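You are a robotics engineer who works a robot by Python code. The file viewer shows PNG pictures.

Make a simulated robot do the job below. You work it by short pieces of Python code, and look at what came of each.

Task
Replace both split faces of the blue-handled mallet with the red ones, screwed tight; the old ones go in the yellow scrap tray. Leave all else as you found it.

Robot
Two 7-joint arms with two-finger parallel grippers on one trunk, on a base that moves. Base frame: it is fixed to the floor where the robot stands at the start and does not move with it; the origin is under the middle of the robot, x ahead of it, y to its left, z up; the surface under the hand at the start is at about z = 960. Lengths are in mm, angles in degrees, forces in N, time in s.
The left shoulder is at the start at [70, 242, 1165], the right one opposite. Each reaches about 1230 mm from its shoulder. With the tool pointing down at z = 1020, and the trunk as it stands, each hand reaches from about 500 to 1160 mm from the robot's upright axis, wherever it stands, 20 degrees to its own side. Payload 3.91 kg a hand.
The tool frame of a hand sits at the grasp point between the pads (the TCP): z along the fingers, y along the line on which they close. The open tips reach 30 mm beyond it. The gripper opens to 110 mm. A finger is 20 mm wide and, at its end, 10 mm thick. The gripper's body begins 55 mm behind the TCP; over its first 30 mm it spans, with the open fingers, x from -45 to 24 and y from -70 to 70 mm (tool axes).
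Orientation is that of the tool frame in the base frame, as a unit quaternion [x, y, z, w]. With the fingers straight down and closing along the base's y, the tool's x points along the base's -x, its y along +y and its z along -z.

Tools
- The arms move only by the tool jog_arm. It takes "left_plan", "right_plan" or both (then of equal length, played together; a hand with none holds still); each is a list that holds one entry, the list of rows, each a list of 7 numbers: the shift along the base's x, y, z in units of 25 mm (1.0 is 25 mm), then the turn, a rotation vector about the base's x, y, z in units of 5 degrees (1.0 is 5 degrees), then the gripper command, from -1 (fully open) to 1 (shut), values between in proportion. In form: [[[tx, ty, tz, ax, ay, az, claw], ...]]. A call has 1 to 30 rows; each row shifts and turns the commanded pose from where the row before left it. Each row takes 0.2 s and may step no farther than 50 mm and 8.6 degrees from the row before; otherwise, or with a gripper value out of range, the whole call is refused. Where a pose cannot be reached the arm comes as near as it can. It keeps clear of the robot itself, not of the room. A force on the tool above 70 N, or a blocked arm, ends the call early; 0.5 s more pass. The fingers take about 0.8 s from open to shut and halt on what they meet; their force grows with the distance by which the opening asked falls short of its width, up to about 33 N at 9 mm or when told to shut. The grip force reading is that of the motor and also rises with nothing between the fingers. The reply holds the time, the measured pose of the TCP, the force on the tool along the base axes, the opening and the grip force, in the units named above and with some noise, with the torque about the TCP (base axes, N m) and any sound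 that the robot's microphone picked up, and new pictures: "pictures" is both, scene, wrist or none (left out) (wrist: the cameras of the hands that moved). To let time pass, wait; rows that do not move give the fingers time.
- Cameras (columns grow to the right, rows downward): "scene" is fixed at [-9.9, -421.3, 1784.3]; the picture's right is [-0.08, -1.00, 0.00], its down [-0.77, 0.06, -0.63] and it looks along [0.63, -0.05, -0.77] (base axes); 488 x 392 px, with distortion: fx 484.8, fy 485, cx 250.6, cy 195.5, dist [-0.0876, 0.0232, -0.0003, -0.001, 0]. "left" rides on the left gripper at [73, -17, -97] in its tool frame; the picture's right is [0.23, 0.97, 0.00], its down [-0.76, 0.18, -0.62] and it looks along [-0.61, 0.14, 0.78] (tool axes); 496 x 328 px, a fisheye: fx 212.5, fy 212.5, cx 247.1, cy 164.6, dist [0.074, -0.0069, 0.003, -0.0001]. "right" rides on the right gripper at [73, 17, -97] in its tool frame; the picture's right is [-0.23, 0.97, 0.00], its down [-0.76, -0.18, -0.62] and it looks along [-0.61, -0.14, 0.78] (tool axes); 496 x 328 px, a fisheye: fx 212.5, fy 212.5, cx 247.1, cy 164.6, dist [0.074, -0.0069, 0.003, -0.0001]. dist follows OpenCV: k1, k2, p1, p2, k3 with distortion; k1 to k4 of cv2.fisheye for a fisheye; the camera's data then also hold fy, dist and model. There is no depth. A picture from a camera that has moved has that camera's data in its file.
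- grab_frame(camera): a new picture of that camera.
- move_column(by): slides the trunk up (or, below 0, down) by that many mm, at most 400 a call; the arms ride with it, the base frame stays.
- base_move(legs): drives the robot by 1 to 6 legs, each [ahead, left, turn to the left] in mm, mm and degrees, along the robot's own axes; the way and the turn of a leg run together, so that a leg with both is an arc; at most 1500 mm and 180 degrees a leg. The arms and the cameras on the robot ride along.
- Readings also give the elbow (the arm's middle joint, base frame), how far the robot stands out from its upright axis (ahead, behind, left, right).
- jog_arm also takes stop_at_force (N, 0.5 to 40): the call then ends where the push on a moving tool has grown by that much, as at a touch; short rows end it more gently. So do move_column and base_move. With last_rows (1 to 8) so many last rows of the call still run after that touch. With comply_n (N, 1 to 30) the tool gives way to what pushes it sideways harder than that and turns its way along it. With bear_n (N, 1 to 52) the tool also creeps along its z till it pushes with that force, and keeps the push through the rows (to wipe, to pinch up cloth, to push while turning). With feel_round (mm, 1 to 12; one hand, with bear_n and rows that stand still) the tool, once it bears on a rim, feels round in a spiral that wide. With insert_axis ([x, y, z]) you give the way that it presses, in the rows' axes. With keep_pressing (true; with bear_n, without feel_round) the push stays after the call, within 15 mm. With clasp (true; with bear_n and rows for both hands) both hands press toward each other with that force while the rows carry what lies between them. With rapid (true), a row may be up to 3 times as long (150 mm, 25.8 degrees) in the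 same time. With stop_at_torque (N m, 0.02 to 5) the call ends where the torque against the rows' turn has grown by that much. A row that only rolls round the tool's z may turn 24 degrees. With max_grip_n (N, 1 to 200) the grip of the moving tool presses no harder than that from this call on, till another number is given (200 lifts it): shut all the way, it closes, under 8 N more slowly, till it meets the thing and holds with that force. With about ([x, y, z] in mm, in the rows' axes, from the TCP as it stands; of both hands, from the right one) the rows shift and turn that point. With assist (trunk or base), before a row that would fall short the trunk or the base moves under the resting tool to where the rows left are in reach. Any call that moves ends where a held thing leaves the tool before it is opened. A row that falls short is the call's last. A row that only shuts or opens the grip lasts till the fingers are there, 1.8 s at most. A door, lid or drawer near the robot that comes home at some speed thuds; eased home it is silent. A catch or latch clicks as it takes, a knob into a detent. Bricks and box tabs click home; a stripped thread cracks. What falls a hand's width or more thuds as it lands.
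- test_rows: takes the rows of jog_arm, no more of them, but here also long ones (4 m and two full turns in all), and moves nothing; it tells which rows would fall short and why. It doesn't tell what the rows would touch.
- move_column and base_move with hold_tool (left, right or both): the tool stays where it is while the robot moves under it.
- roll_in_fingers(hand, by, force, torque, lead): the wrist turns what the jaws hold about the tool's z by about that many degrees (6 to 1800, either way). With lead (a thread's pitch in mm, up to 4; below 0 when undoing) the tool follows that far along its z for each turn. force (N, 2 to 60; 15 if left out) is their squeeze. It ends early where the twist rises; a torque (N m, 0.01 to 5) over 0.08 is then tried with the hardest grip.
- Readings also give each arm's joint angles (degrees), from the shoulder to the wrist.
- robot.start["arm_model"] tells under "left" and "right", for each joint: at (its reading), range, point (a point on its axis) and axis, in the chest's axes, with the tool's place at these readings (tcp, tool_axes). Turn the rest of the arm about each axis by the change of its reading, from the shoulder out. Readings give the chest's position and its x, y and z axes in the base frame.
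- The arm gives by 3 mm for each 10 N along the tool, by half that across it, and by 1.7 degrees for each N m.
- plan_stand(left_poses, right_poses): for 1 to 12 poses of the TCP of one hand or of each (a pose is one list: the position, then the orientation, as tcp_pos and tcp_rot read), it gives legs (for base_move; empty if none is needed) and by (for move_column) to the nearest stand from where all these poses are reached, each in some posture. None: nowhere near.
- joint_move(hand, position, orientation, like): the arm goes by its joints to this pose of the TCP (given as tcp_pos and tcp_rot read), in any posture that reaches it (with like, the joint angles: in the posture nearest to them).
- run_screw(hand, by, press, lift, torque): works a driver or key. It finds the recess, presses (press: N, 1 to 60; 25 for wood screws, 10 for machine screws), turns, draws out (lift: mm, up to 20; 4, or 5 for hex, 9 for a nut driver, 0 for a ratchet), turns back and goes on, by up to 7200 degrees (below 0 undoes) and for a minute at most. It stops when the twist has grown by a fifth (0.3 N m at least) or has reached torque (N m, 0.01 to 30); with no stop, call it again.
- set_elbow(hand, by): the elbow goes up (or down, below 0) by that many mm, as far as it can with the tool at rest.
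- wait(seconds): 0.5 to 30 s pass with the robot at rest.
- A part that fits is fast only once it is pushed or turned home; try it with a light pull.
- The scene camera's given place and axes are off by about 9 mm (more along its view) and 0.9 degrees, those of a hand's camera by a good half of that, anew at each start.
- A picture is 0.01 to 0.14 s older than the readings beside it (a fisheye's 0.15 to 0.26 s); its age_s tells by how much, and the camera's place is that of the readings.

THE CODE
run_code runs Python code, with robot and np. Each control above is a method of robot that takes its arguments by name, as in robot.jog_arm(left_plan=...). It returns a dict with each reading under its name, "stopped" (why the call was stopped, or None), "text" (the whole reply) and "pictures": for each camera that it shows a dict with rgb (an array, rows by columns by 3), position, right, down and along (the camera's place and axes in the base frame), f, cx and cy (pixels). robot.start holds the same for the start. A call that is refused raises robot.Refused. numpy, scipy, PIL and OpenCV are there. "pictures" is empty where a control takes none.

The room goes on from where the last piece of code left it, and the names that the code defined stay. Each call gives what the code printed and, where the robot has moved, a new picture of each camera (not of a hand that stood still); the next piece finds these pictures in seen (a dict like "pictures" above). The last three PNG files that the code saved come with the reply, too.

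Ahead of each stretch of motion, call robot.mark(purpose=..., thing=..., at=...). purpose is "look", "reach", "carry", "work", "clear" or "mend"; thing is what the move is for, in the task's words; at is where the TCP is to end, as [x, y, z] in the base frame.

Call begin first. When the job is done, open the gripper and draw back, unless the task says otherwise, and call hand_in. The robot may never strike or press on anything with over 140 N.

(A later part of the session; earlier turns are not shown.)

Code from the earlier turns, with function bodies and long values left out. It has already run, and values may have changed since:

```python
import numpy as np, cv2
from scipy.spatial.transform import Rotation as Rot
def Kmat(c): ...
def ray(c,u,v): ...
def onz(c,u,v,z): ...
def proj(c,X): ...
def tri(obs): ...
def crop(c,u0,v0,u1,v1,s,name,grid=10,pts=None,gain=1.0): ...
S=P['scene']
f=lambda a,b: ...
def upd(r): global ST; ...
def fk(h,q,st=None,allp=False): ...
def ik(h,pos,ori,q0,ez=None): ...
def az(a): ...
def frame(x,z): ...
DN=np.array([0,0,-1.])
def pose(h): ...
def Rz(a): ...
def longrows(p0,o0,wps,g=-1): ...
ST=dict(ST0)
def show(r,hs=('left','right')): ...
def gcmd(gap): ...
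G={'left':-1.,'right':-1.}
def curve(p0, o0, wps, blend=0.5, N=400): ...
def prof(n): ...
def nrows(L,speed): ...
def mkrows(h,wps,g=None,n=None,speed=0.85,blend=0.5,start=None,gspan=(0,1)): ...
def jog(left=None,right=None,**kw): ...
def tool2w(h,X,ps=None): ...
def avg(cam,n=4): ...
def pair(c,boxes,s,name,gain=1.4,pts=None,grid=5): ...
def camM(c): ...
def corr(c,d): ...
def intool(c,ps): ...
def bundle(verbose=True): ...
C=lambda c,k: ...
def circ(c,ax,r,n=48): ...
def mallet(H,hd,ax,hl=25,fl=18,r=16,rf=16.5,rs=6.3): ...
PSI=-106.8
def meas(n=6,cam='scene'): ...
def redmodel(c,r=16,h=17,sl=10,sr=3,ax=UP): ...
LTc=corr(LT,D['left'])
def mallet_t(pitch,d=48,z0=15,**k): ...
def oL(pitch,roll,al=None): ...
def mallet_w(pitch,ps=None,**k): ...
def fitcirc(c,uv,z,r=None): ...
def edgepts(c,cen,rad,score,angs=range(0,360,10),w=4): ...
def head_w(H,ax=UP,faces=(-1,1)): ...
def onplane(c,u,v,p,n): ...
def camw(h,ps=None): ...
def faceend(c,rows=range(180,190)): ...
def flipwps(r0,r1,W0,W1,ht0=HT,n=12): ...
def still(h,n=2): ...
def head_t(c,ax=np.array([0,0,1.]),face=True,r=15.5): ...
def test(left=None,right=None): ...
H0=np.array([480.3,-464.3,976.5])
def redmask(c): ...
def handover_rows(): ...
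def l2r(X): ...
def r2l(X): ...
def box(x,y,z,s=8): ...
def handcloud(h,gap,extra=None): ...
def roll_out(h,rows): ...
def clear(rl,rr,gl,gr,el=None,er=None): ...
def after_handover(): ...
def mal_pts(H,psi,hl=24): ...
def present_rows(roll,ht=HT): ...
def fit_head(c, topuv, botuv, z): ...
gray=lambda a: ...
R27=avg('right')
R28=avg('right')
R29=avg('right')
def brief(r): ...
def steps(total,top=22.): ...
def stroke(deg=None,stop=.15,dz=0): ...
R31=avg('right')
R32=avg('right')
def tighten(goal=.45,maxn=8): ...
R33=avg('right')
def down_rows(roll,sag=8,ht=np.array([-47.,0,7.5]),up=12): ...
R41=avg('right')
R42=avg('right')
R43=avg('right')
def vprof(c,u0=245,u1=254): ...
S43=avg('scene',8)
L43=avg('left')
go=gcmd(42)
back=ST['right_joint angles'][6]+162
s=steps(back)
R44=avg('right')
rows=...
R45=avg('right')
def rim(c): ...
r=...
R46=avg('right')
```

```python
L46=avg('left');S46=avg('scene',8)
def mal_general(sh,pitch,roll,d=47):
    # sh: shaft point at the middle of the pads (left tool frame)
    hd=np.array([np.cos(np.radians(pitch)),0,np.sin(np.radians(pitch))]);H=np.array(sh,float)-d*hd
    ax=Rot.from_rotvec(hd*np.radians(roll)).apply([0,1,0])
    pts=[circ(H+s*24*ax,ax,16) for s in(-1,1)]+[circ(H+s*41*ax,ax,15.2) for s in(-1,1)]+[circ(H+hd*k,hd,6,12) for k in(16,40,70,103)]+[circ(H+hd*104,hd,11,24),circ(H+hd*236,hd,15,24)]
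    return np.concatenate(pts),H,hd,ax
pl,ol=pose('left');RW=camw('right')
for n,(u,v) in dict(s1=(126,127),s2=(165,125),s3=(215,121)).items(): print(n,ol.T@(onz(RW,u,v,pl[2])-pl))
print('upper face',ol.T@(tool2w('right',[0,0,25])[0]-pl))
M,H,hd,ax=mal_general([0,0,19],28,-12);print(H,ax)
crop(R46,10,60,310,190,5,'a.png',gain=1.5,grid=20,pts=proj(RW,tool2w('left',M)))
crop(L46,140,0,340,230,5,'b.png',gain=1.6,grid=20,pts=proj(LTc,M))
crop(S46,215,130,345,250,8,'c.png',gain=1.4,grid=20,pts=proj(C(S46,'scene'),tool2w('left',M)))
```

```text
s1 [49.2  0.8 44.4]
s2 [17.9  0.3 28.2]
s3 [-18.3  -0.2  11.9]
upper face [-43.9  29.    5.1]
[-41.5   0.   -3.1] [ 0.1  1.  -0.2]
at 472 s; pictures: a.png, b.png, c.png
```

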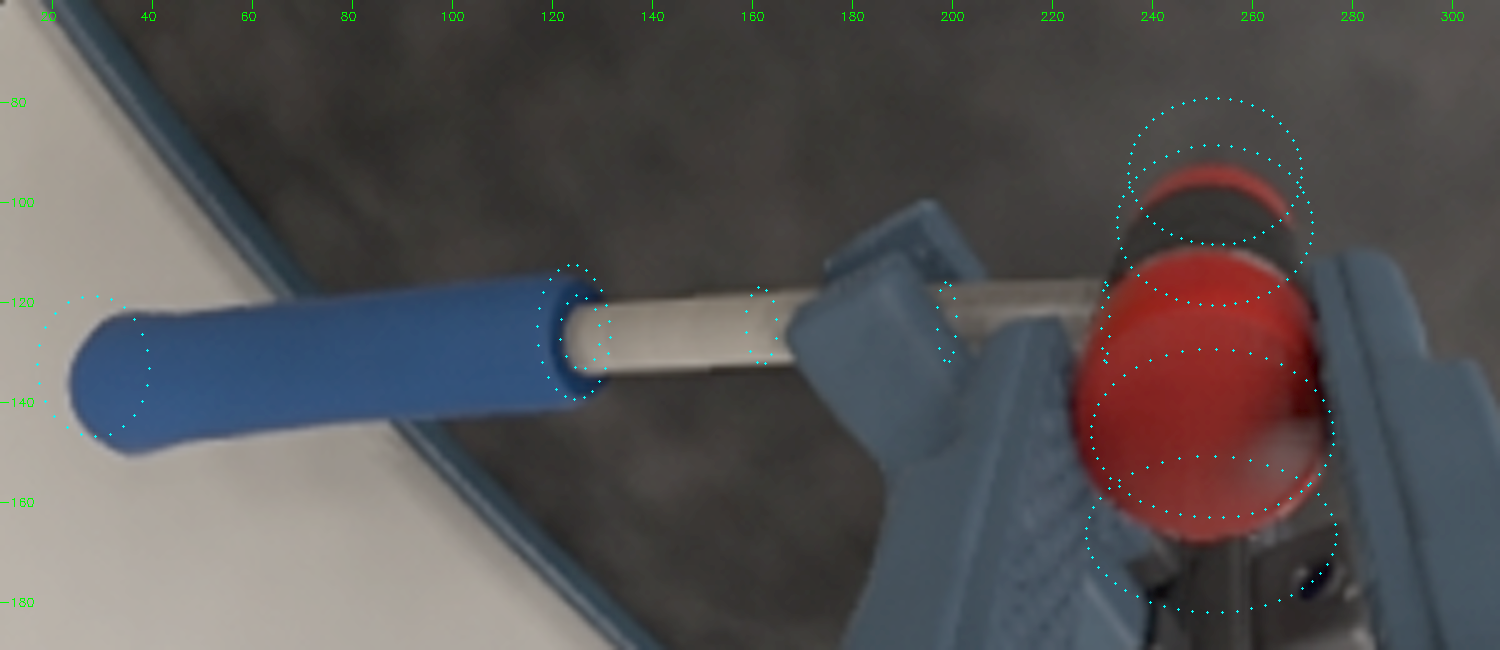

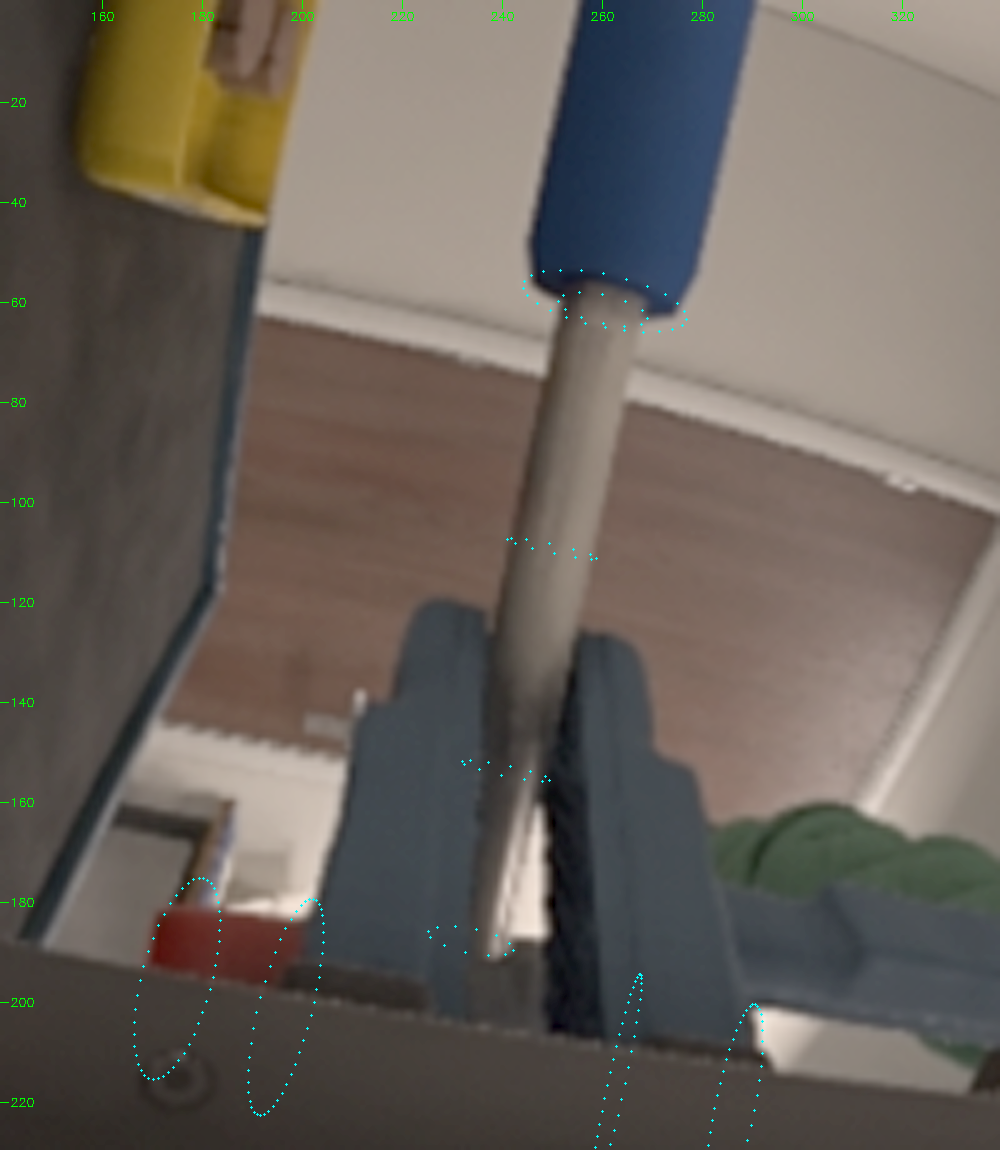

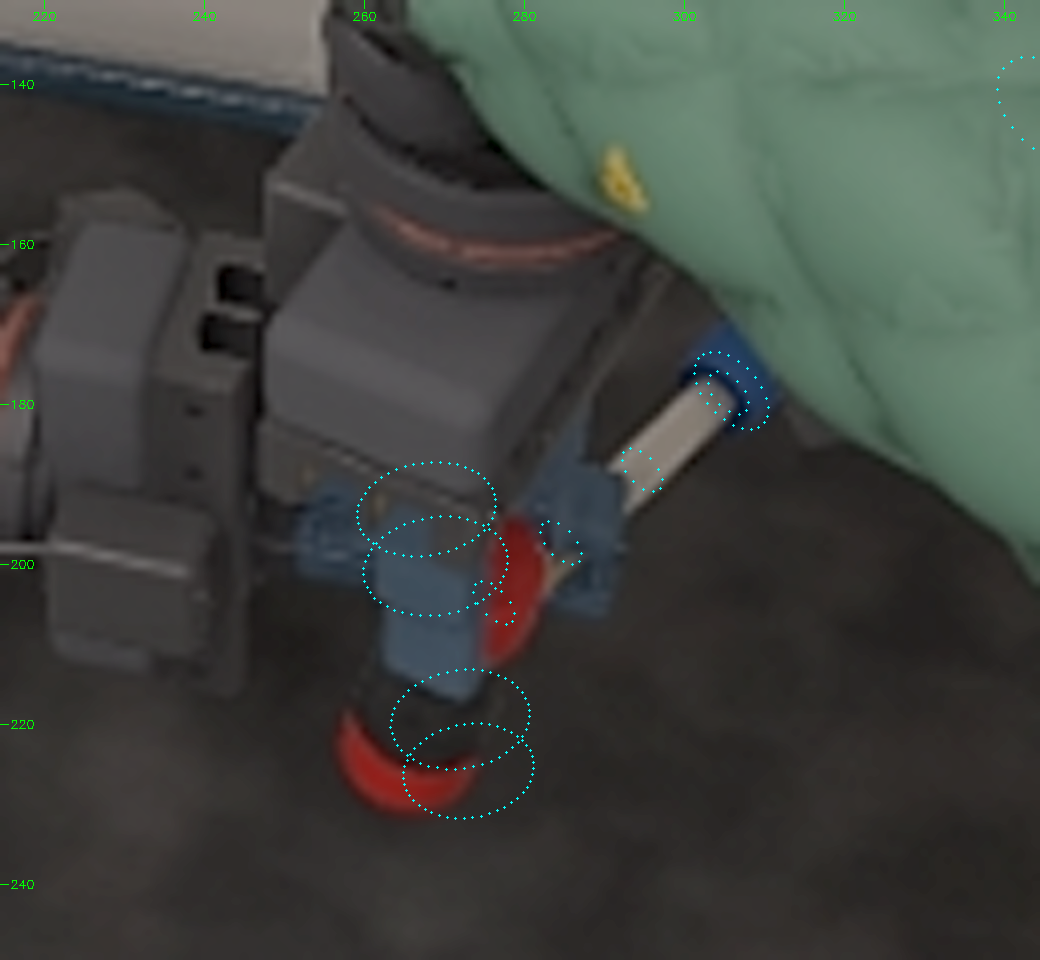

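```python
robot.mark(purpose='clear',thing='second red face',at=[545,-735,1235])
r=jog(right=[[0]*6+[gcmd(54)]]*2,pictures='none')
R47=avg('right');ps47=(pose('left'),pose('right'))
p0,o0=pose('right');oe=frame(o0[:,0],DN)
rr=mkrows('right',[(p0+[0,0,60],oe),([545,-735,1235],oe)],g=-1.,speed=.85,gspan=(.3,1));rr+=[[0]*6+[-1.]]*2
if test(None,rr): r=jog(right=rr,pictures='both')
R48=avg('right');L48=avg('left');S48=avg('scene',8)
M,H,hd,ax=mal_general([0,0,19.5],26,11)
crop(R47,10,60,310,190,5,'a.png',gain=1.5,grid=20,pts=proj(camw('right',ps47[1]),tool2w('left',M,ps47[0])))
crop(L48,140,0,340,230,4,'b.png',gain=1.6,grid=20,pts=proj(LTc,M))
crop(S48,235,120,365,250,8,'c.png',gain=1.4,grid=20,pts=proj(C(S48,'scene'),tool2w('left',M)))
```

```text
t 473.1 stopped None
left [ 565.2 -507.  1087.1] x [0.955, -0.296, -0.006] z [-0.296, -0.955, -0.002] F [0.1, 0.4, -5.4] M [0.31, 0.18, -0.03] gap 10.4 gf 33.5 q [54.3, 21.7, -62.8, 105.1, -86.1, 21.7, 57.7] el [623.4, 164.4, 955.1]
right [ 518.4 -499.7 1143.8] x [-0.535, -0.845, -0.003] z [0.007, -0.001, -1.0] F [-0.1, 0.0, 0.5] M [-0.01, -0.03, -0.02] gap 54.2 gf 0.1 q [98.1, 54.3, -88.4, 117.5, -82.8, 94.6, 161.1] el [96.7, -769.7, 1289.0]
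  | left_mean force: [-0.93, -1.02, -4.35]
  | right_mean force: [1.51, 1.17, -0.93]
  | right joints allow a turn about the tool's z of: [10.0, -330.0]
test: every row is in reach
t 475.9 stopped None
left [ 565.1 -507.  1087.3] x [0.955, -0.296, -0.006] z [-0.296, -0.955, -0.002] F [-0.6, 1.0, -5.4] M [0.27, 0.22, 0.01] gap 10.3 gf 33.2 q [55.1, 21.9, -62.9, 105.4, -86.5, 21.5, 58.9] el [629.8, 161.8, 956.1]
right [ 544.9 -736.7 1232.8] x [-0.545, -0.838, 0.011] z [-0.017, -0.002, -1.0] F [-0.5, -0.6, 0.1] M [-0.02, 0.02, 0.0] gap 109.5 gf 0.0 q [103.0, 58.1, -86.7, 92.6, -82.7, 104.5, 133.7] el [55.6, -778.1, 1307.0]
  | left_mean force: [0.12, 0.26, -4.85]
  | right_mean force: [-0.29, 0.03, 0.12]
  | right joints allow a turn about the tool's z of: [40.0, -300.0]
at 476 s; pictures: scene, right, a.png, b.png, c.png
```

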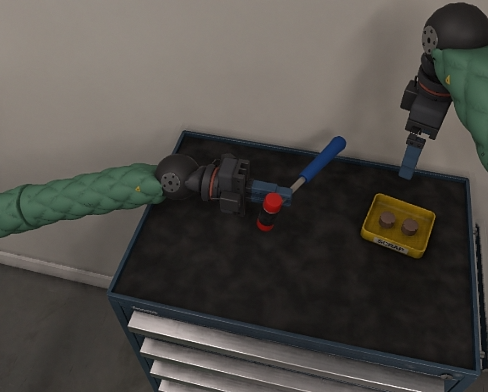

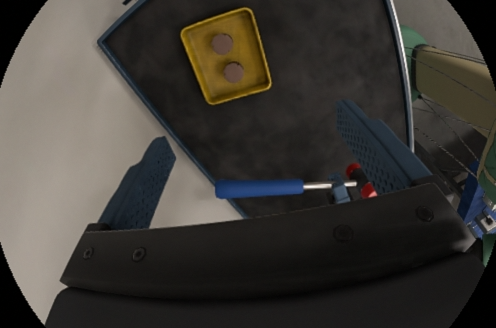

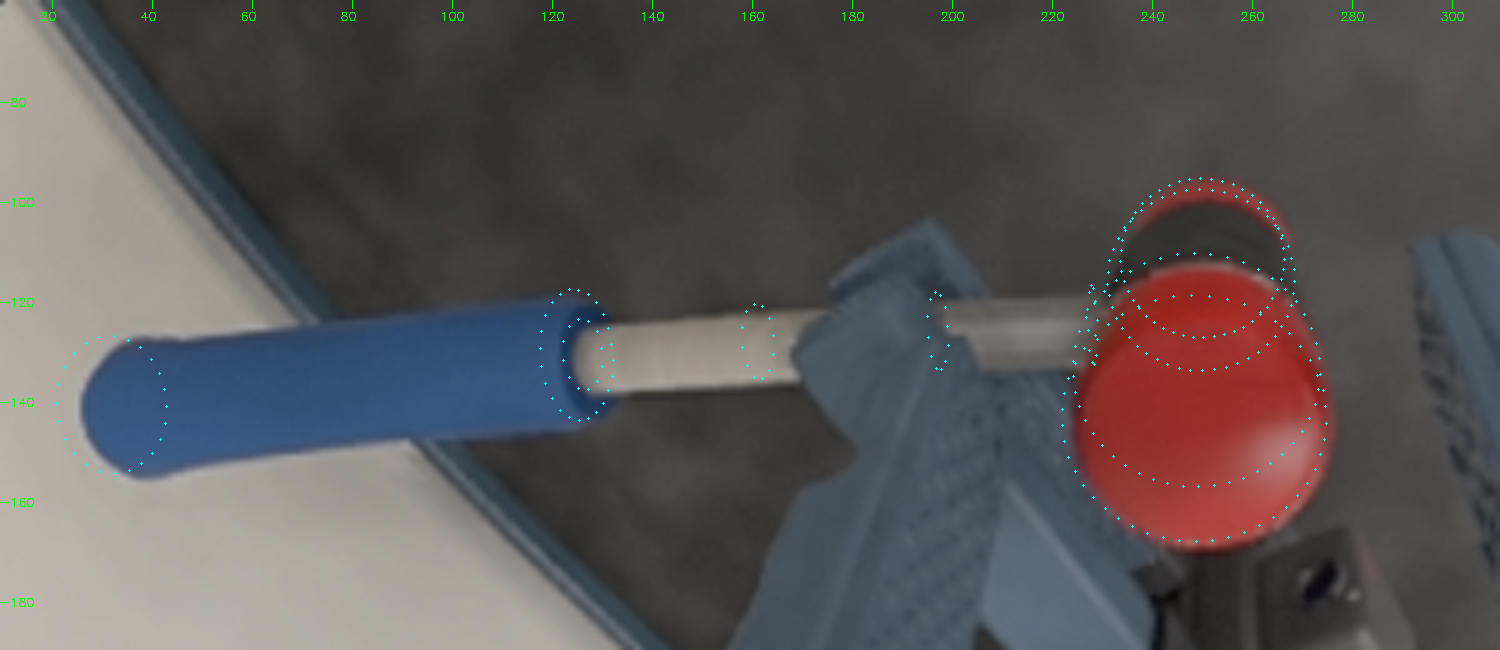

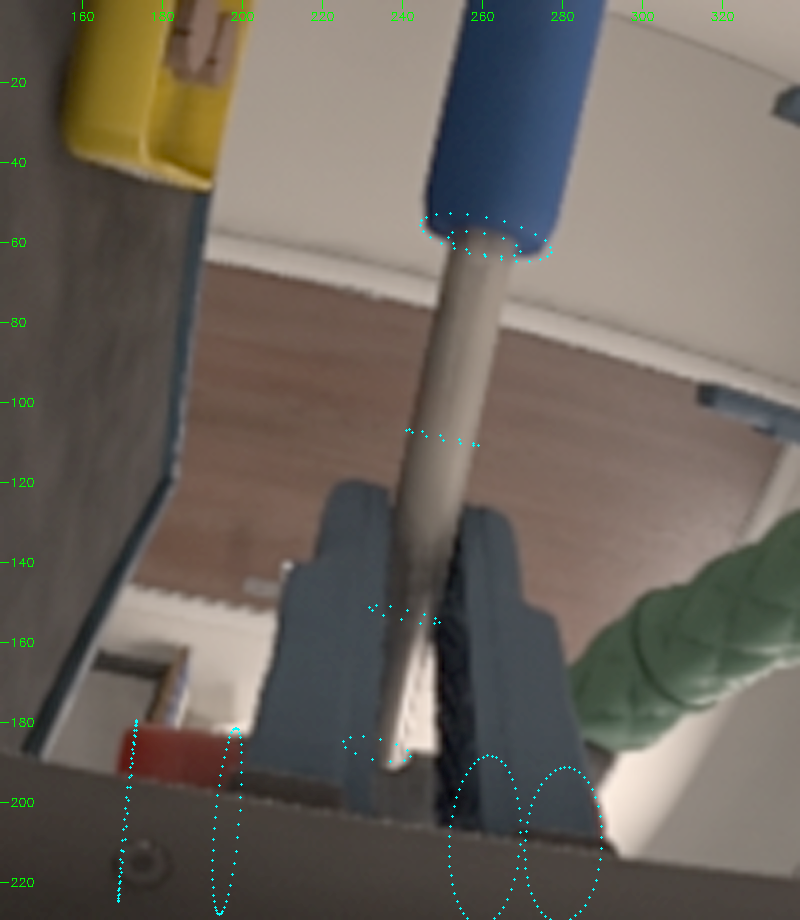

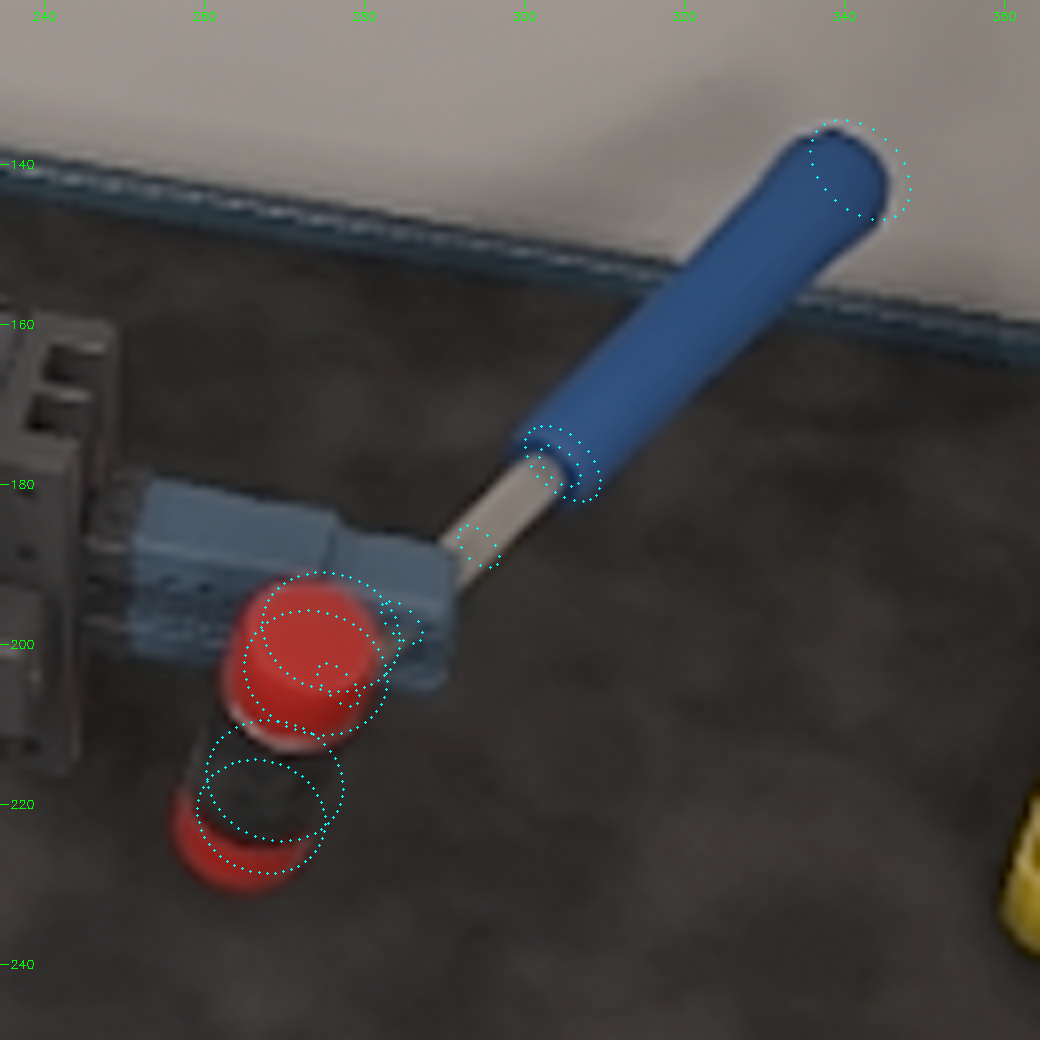

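```python
M,H,hd,ax=mal_general([0,0,19.5],26,11,d=48.5)
Mt=np.stack([hd,ax,np.cross(hd,ax)],1);pl,ol=pose('left');Mw=ol@Mt;Hw=pl+ol@H
psi0=np.degrees(np.arctan2(Mw[1,0],Mw[0,0]));phi0=np.degrees(np.arctan2(-Mw[2,1],-Mw[2,2]));print(Hw,psi0,phi0,Mw[2,0])
sm=lambda x:(lambda t:t*t*(3-2*t))(np.clip(x,0,1))
cl=handcloud('left',10);body=cl[cl[:,2]<-50];fing=cl[cl[:,2]>=-50]
wl=[]
for s in np.linspace(0,1,13)[1:]:
    psi=psi0+(PSI-psi0)*min(1,1-(1-min(s/.85,1))**1.5);phi=phi0*(1-s**1.25)
    z=np.interp(abs(phi),[0,12,25,45,65,80],[985,991,1001,1030,1066,1087])
    sl=np.interp(abs(phi),[0,12,25,45,80],[0,1.2,3,3.5,0])
    hdw=az(psi)*np.cos(np.radians(sl))+DN*np.sin(np.radians(sl));zz=DN-hdw*(DN@hdw)
    Mw_=frame(hdw,zz)@Rot.from_euler('x',phi,degrees=True).as_matrix()
    Hs=Hw+(H0-Hw)*s;Hs[2]=z;o=Mw_@Mt.T;p=Hs-o@H;wl.append((p,o))
    print(round(psi),round(phi),p,'end',Hs+236*hdw,'body',(body@o.T+p)[:,2].min().round(),'fing',(fing@o.T+p)[:,2].min().round(),'head',(M[:192]@o.T+p)[:,2].min().round(),'z',o[:,2].round(2).tolist())
G['left']=1.
rl=mkrows('left',wl,blend=0,speed=.7)+[[0]*6+[1.]]
print(len(rl),clear(rl,[[0]*7],10,110,M[:,:]));test(rl)
```

```text
[ 524.  -492.4 1087.6] -43.2460240382155 -79.05080346362456 -0.006263071106950691
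-52 -76 [ 558.6 -511.  1081.5] end [ 664.5 -676.9 1078.9] body 1009.0 fing 1061.0 head 1037.0 z [-0.44, -0.89, -0.06]
-61 -71 [ 551.3 -514.3 1075.8] end [ 631.1 -694.1 1070. ] body 1007.0 fing 1052.0 head 1030.0 z [-0.57, -0.81, -0.14]
-69 -65 [ 543.2 -516.7 1069.3] end [ 597.2 -705.8 1060. ] body 1005.0 fing 1043.0 head 1023.0 z [-0.66, -0.72, -0.23]
-77 -59 [ 534.7 -518.3 1059.8] end [ 563.8 -712.5 1046.6] body 1002.0 fing 1031.0 head 1012.0 z [-0.72, -0.61, -0.32]
-84 -53 [ 525.8 -519.  1049.5] end [ 531.8 -715.  1032.4] body 999.0 fing 1018.0 head 1002.0 z [-0.75, -0.5, -0.42]
-90 -46 [ 516.8 -518.8 1038.7] end [ 502.1 -713.9 1017.4] body 996.0 fing 1005.0 head 992.0 z [-0.75, -0.41, -0.52]
-96 -39 [ 507.8 -517.7 1029.9] end [ 475.4 -710.5 1007.2] body 996.0 fing 995.0 head 983.0 z [-0.72, -0.33, -0.61]
-100 -31 [ 499.1 -515.7 1021. ] end [ 452.2 -705.4  997.3] body 996.0 fing 985.0 head 976.0 z [-0.67, -0.28, -0.69]
-104 -24 [ 490.9 -513.2 1012.5] end [ 433.3 -699.8  988.4] body 997.0 fing 976.0 head 970.0 z [-0.6, -0.26, -0.76]
-107 -16 [ 483.7 -510.  1008.5] end [ 420.1 -695.   986.9] body 1003.0 fing 972.0 head 968.0 z [-0.51, -0.28, -0.81]
-107 -8 [ 477.8 -506.8 1005.1] end [ 415.7 -692.5  985.7] body 1009.0 fing 969.0 head 968.0 z [-0.41, -0.32, -0.86]
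-107 0 [ 472.  -503.5 1002.2] end [ 412.1 -690.2  985. ] body 1017.0 fing 968.0 head 969.0 z [-0.29, -0.37, -0.88]
23 [164, 158, 149, 141, 136, 135, 139, 147, 154, 159, 165, 173, 175, 165, 157, 150, 144, 142, 144, 147, 148, 148, 148]
test: every row is in reach
at 476 s; pictures: scene
```

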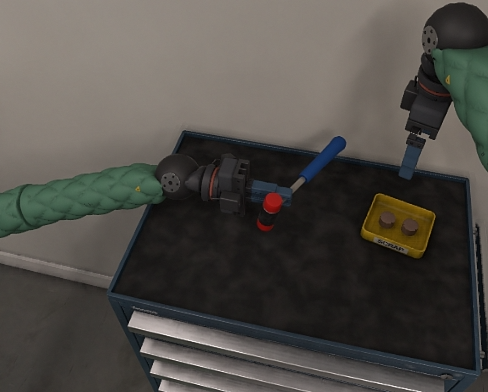

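```python
robot.mark(purpose='carry',thing='blue-handled mallet',at=[472,-503.5,994])
r=jog(rl,pictures='none')
if not r['stopped'] and r['left_finger_gap']>8:
    r=jog(left=[[0,0,-.1,0,0,0,1]]*5,stop_at_force=5,pictures='both')
L49=avg('left');S49=avg('scene',8)
crop(L49,140,0,340,230,4,'b.png',gain=1.6,grid=20,pts=proj(LTc,M))
pair(S,[(S,230,220,400,310),(S49,230,220,400,310)],4,'a.png',grid=10)
```

```text
t 481.4 stopped None
left [ 472.8 -502.8 1000.8] x [-0.18, -0.885, 0.43] z [-0.296, -0.368, -0.881] F [-0.5, 0.6, -5.2] M [0.3, -0.14, 0.02] gap 10.1 gf 33.3 q [74.2, 12.6, -78.9, 102.4, -96.0, 73.2, 7.0] el [670.8, 46.3, 1093.1]
right [ 544.9 -736.7 1232.7] x [-0.545, -0.838, 0.011] z [-0.017, -0.002, -1.0] F [0.8, 0.4, 0.1] M [-0.02, -0.02, -0.02] gap 109.5 gf 0.0 q [103.1, 58.1, -86.7, 92.7, -82.7, 104.5, 133.8] el [53.5, -778.4, 1307.6]
  | left joints allow a turn about the tool's z of: [170.0, -180.0]
t 482.9 stopped stopped in row 5 (left hand): the force on the tool changed by as much as was asked; the commanded pose now lies on the row's line, as far along as the tool got
left [ 471.4 -502.1  993.3] x [-0.18, -0.885, 0.43] z [-0.296, -0.368, -0.881] F [-0.5, -0.4, -4.3] M [0.35, -0.11, 0.02] gap 10.1 gf 33.0 q [73.7, 12.7, -79.2, 102.4, -96.5, 72.8, 6.9] el [669.5, 50.0, 1091.4]
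right [ 545.  -736.8 1232.6] x [-0.545, -0.838, 0.011] z [-0.017, -0.002, -1.0] F [-0.4, 0.5, 0.2] M [0.03, -0.02, 0.0] gap 109.5 gf 0.1 q [103.1, 58.1, -86.7, 92.7, -82.7, 104.5, 133.8] el [53.5, -778.4, 1307.6]
  | left joints allow a turn about the tool's z of: [170.0, -170.0]
  | stopped in row 5 (left hand): the force on the tool changed by as much as was asked; the commanded pose now lies on the row's line, as far along as the tool got
at 483 s; pictures: scene, left, b.png, a.png
```

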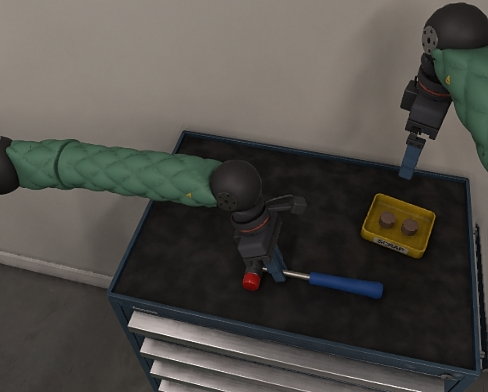

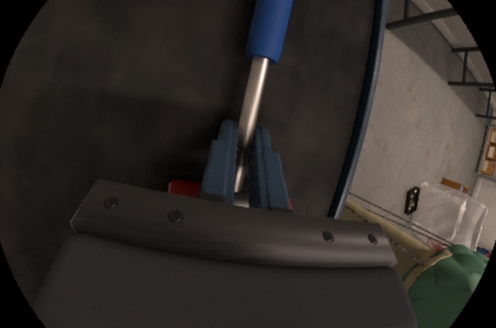

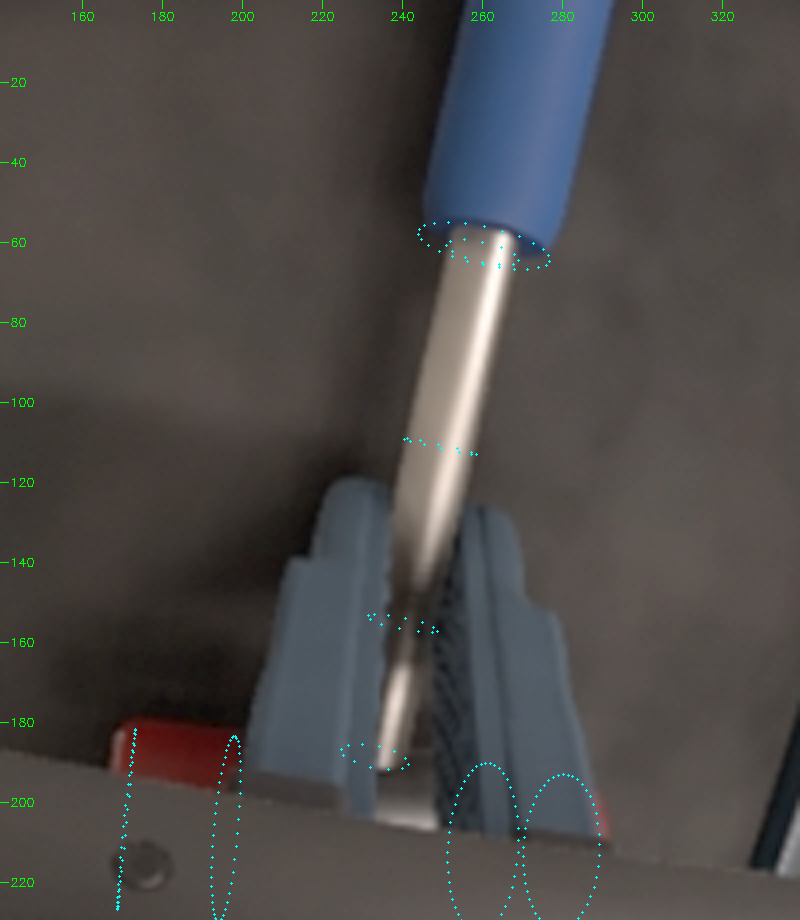

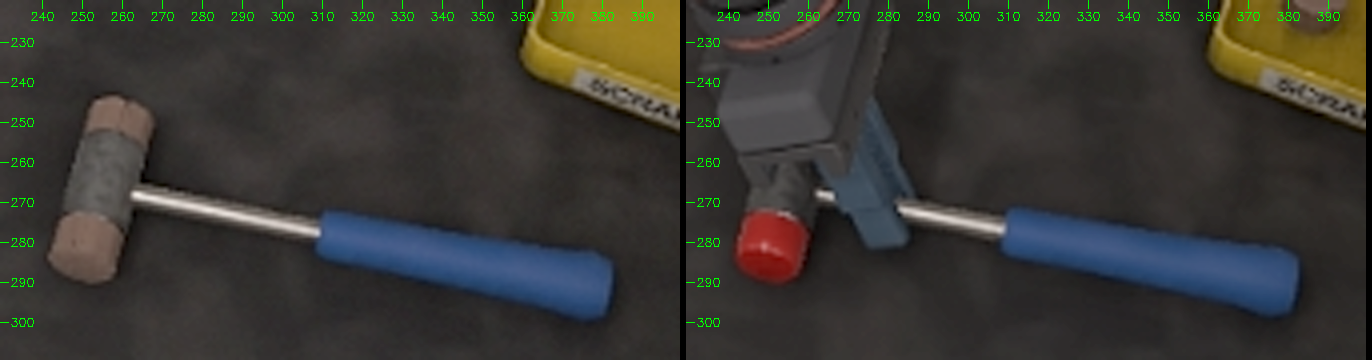

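```python
robot.mark(purpose='clear',thing='blue-handled mallet',at=[500,-470,1130])
p0,o0=pose('left');G['left']=gcmd(26);dirn=np.array([.21,.22,.953])
rl=[[0]*6+[gcmd(19)],[*(dirn*3/25),0,0,0,gcmd(26)]]+mkrows('left',[(p0+62*dirn,o0)],g=-1.,speed=.45,start=(p0+3*dirn,o0),gspan=(.35,1))+[[0]*6+[-1.]]*3
r=jog(rl,pictures='both')
L50=avg('left',8);S50=avg('scene',8)
c=proj(camw('left'),H0)[0].round().astype(int);print(c)
crop(L50,c[0]-60,c[1]-40,c[0]+60,c[1]+40,11,'a.png',gain=1.5,grid=10)
pair(S,[(S,230,220,400,310),(S50,230,220,400,310)],4,'b.png',grid=10)
```

```text
t 485.2 stopped None
left [ 485.  -489.6 1053.4] x [-0.179, -0.888, 0.424] z [-0.296, -0.363, -0.884] F [0.4, 0.3, -1.1] M [-0.02, 0.01, -0.01] gap 110.2 gf 0.1 q [77.0, 13.9, -76.2, 103.4, -92.3, 76.0, 7.4] el [679.9, 55.7, 1121.5]
right [ 544.9 -736.6 1232.7] x [-0.545, -0.838, 0.011] z [-0.017, -0.002, -1.0] F [-0.6, 0.4, -0.3] M [-0.02, -0.03, -0.02] gap 109.5 gf 0.0 q [103.1, 58.1, -86.7, 92.6, -82.7, 104.5, 133.7] el [53.5, -778.4, 1307.6]
  | left_mean force: [0.05, 0.27, 0.0]
  | right_mean force: [0.3, -0.12, -0.1]
  | left joints allow a turn about the tool's z of: [170.0, -160.0]
[227 166]
at 485 s; pictures: scene, left, a.png, b.png
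```

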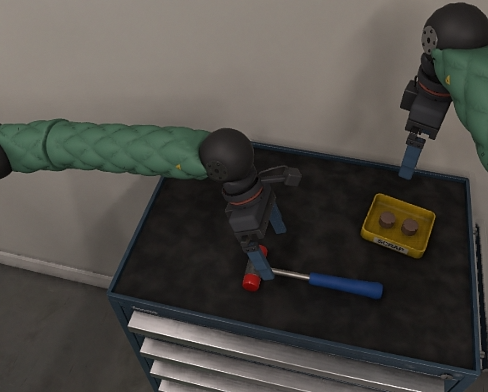

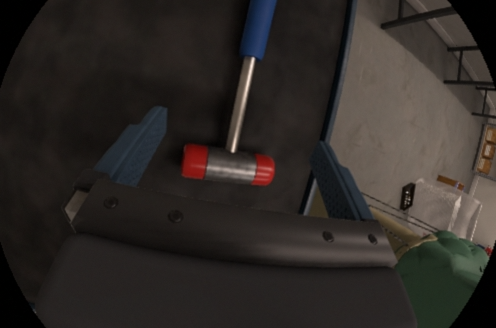

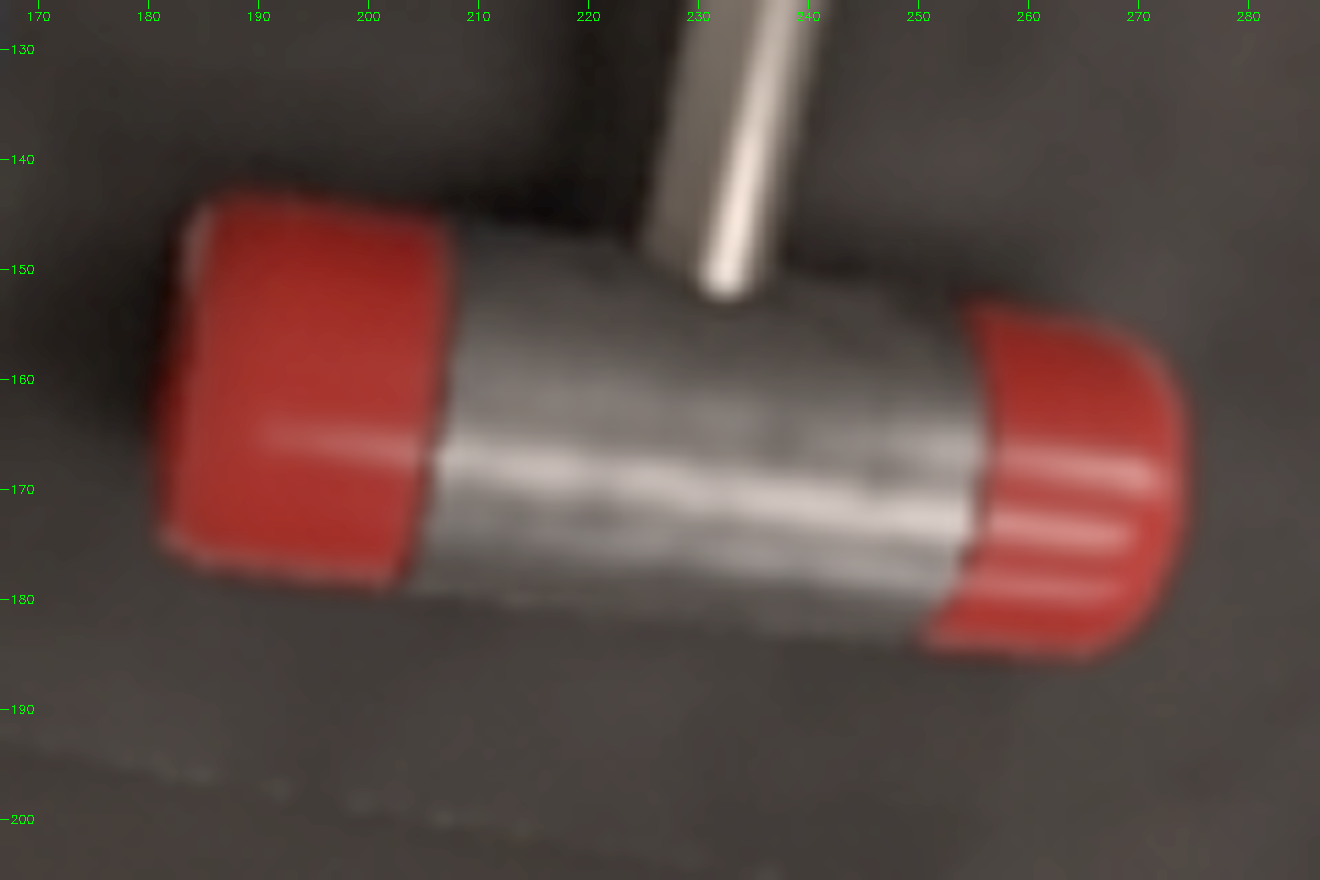

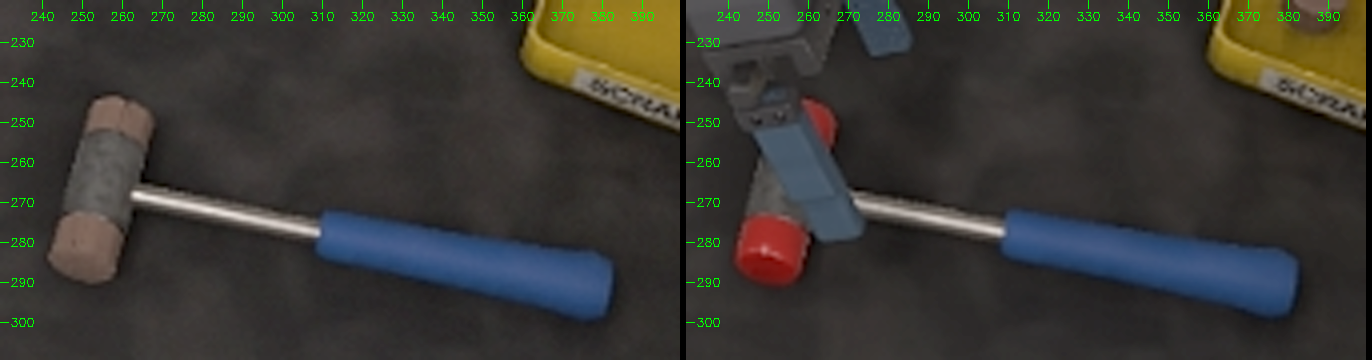

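```python
robot.mark(purpose='clear',thing='blue-handled mallet',at=[520,-430,1170])
p0,o0=pose('left')
rl=mkrows('left',[(np.array([520,-430,1170.]),o0)],speed=.7)+[[0]*6+[-1.]]
if test(rl): r=jog(rl,pictures='both')
S51=avg('scene',6)
pair(S,[(S,150,160,450,320),(S51,150,160,450,320)],2,'a.png',grid=0,gain=1.2)
crop(S51,225,180,445,310,6,'b.png',grid=0,gain=1.2)
```

```text
test: every row is in reach
t 487.4 stopped None
left [ 520.3 -429.9 1168. ] x [-0.179, -0.888, 0.424] z [-0.296, -0.363, -0.884] F [0.3, 0.7, 0.1] M [0.02, -0.04, 0.02] gap 110.2 gf 0.0 q [82.7, 19.3, -69.6, 106.6, -83.5, 82.2, 7.3] el [698.8, 102.2, 1183.6]
right [ 544.9 -736.6 1232.9] x [-0.545, -0.838, 0.01] z [-0.014, -0.003, -1.0] F [0.0, 0.6, -0.4] M [0.02, 0.0, -0.01] gap 109.5 gf 0.0 q [103.0, 58.1, -86.7, 92.6, -82.7, 104.5, 133.7] el [55.5, -778.8, 1308.2]
  | left joints allow a turn about the tool's z of: [170.0, -170.0]
at 487 s; pictures: scene, left, a.png, b.png
```

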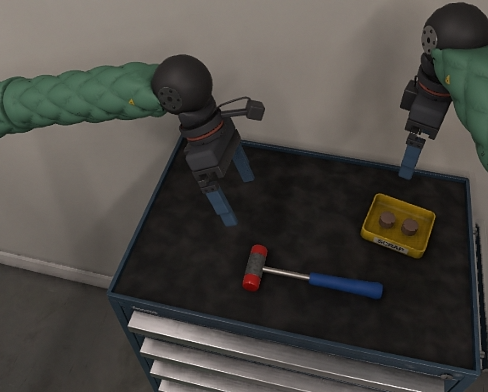

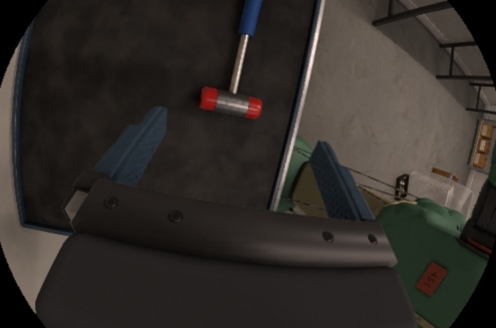

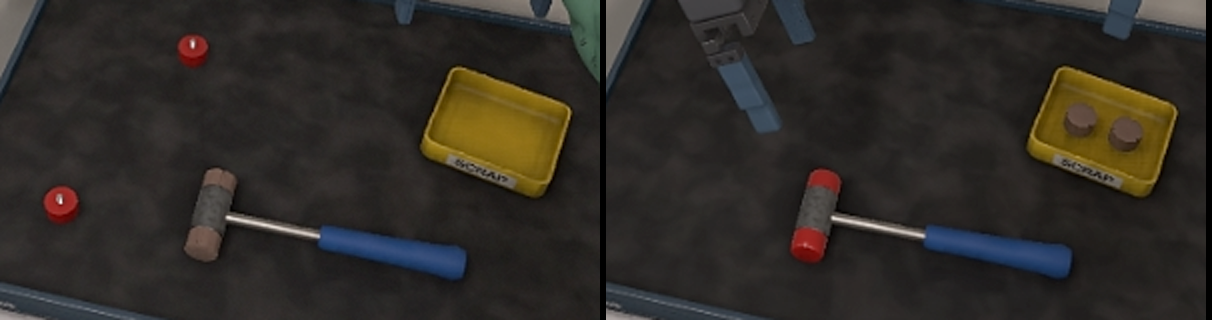

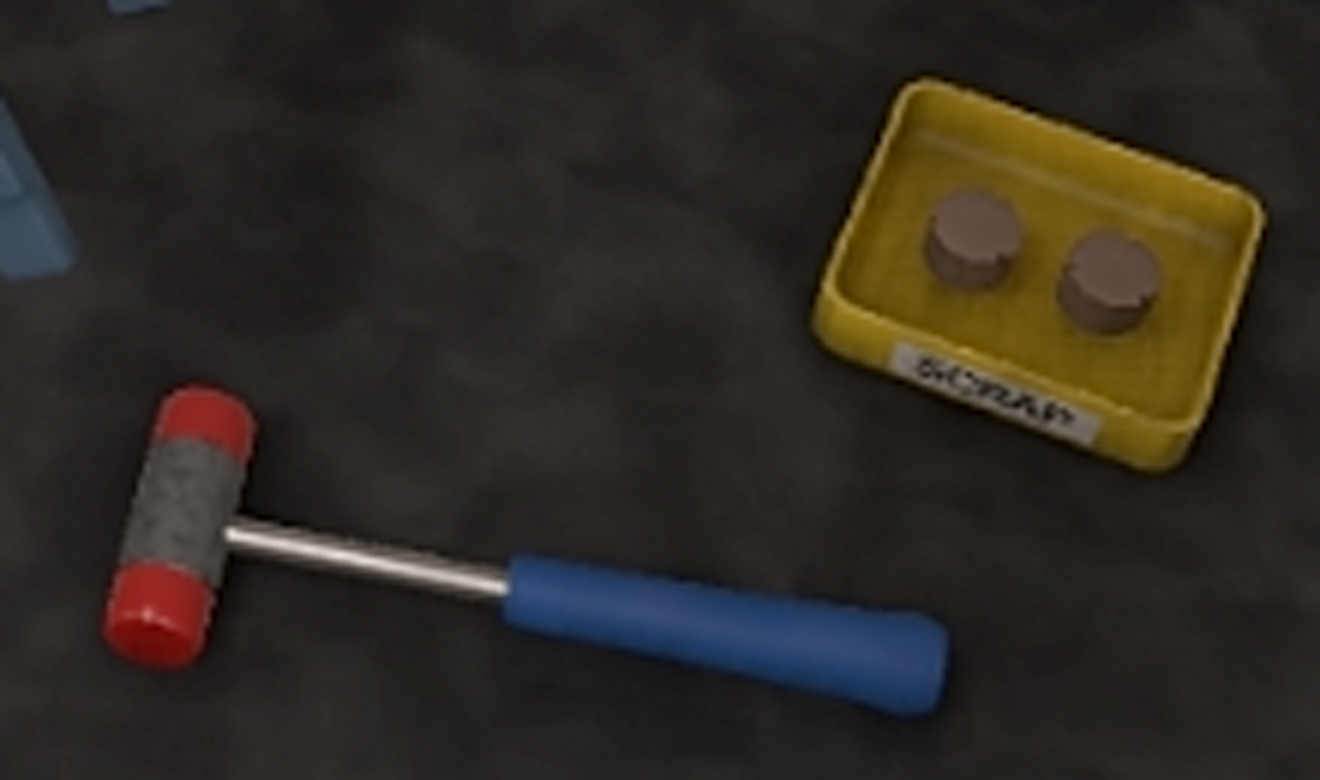

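Request:
hand_in()

```text
Handed in.
```

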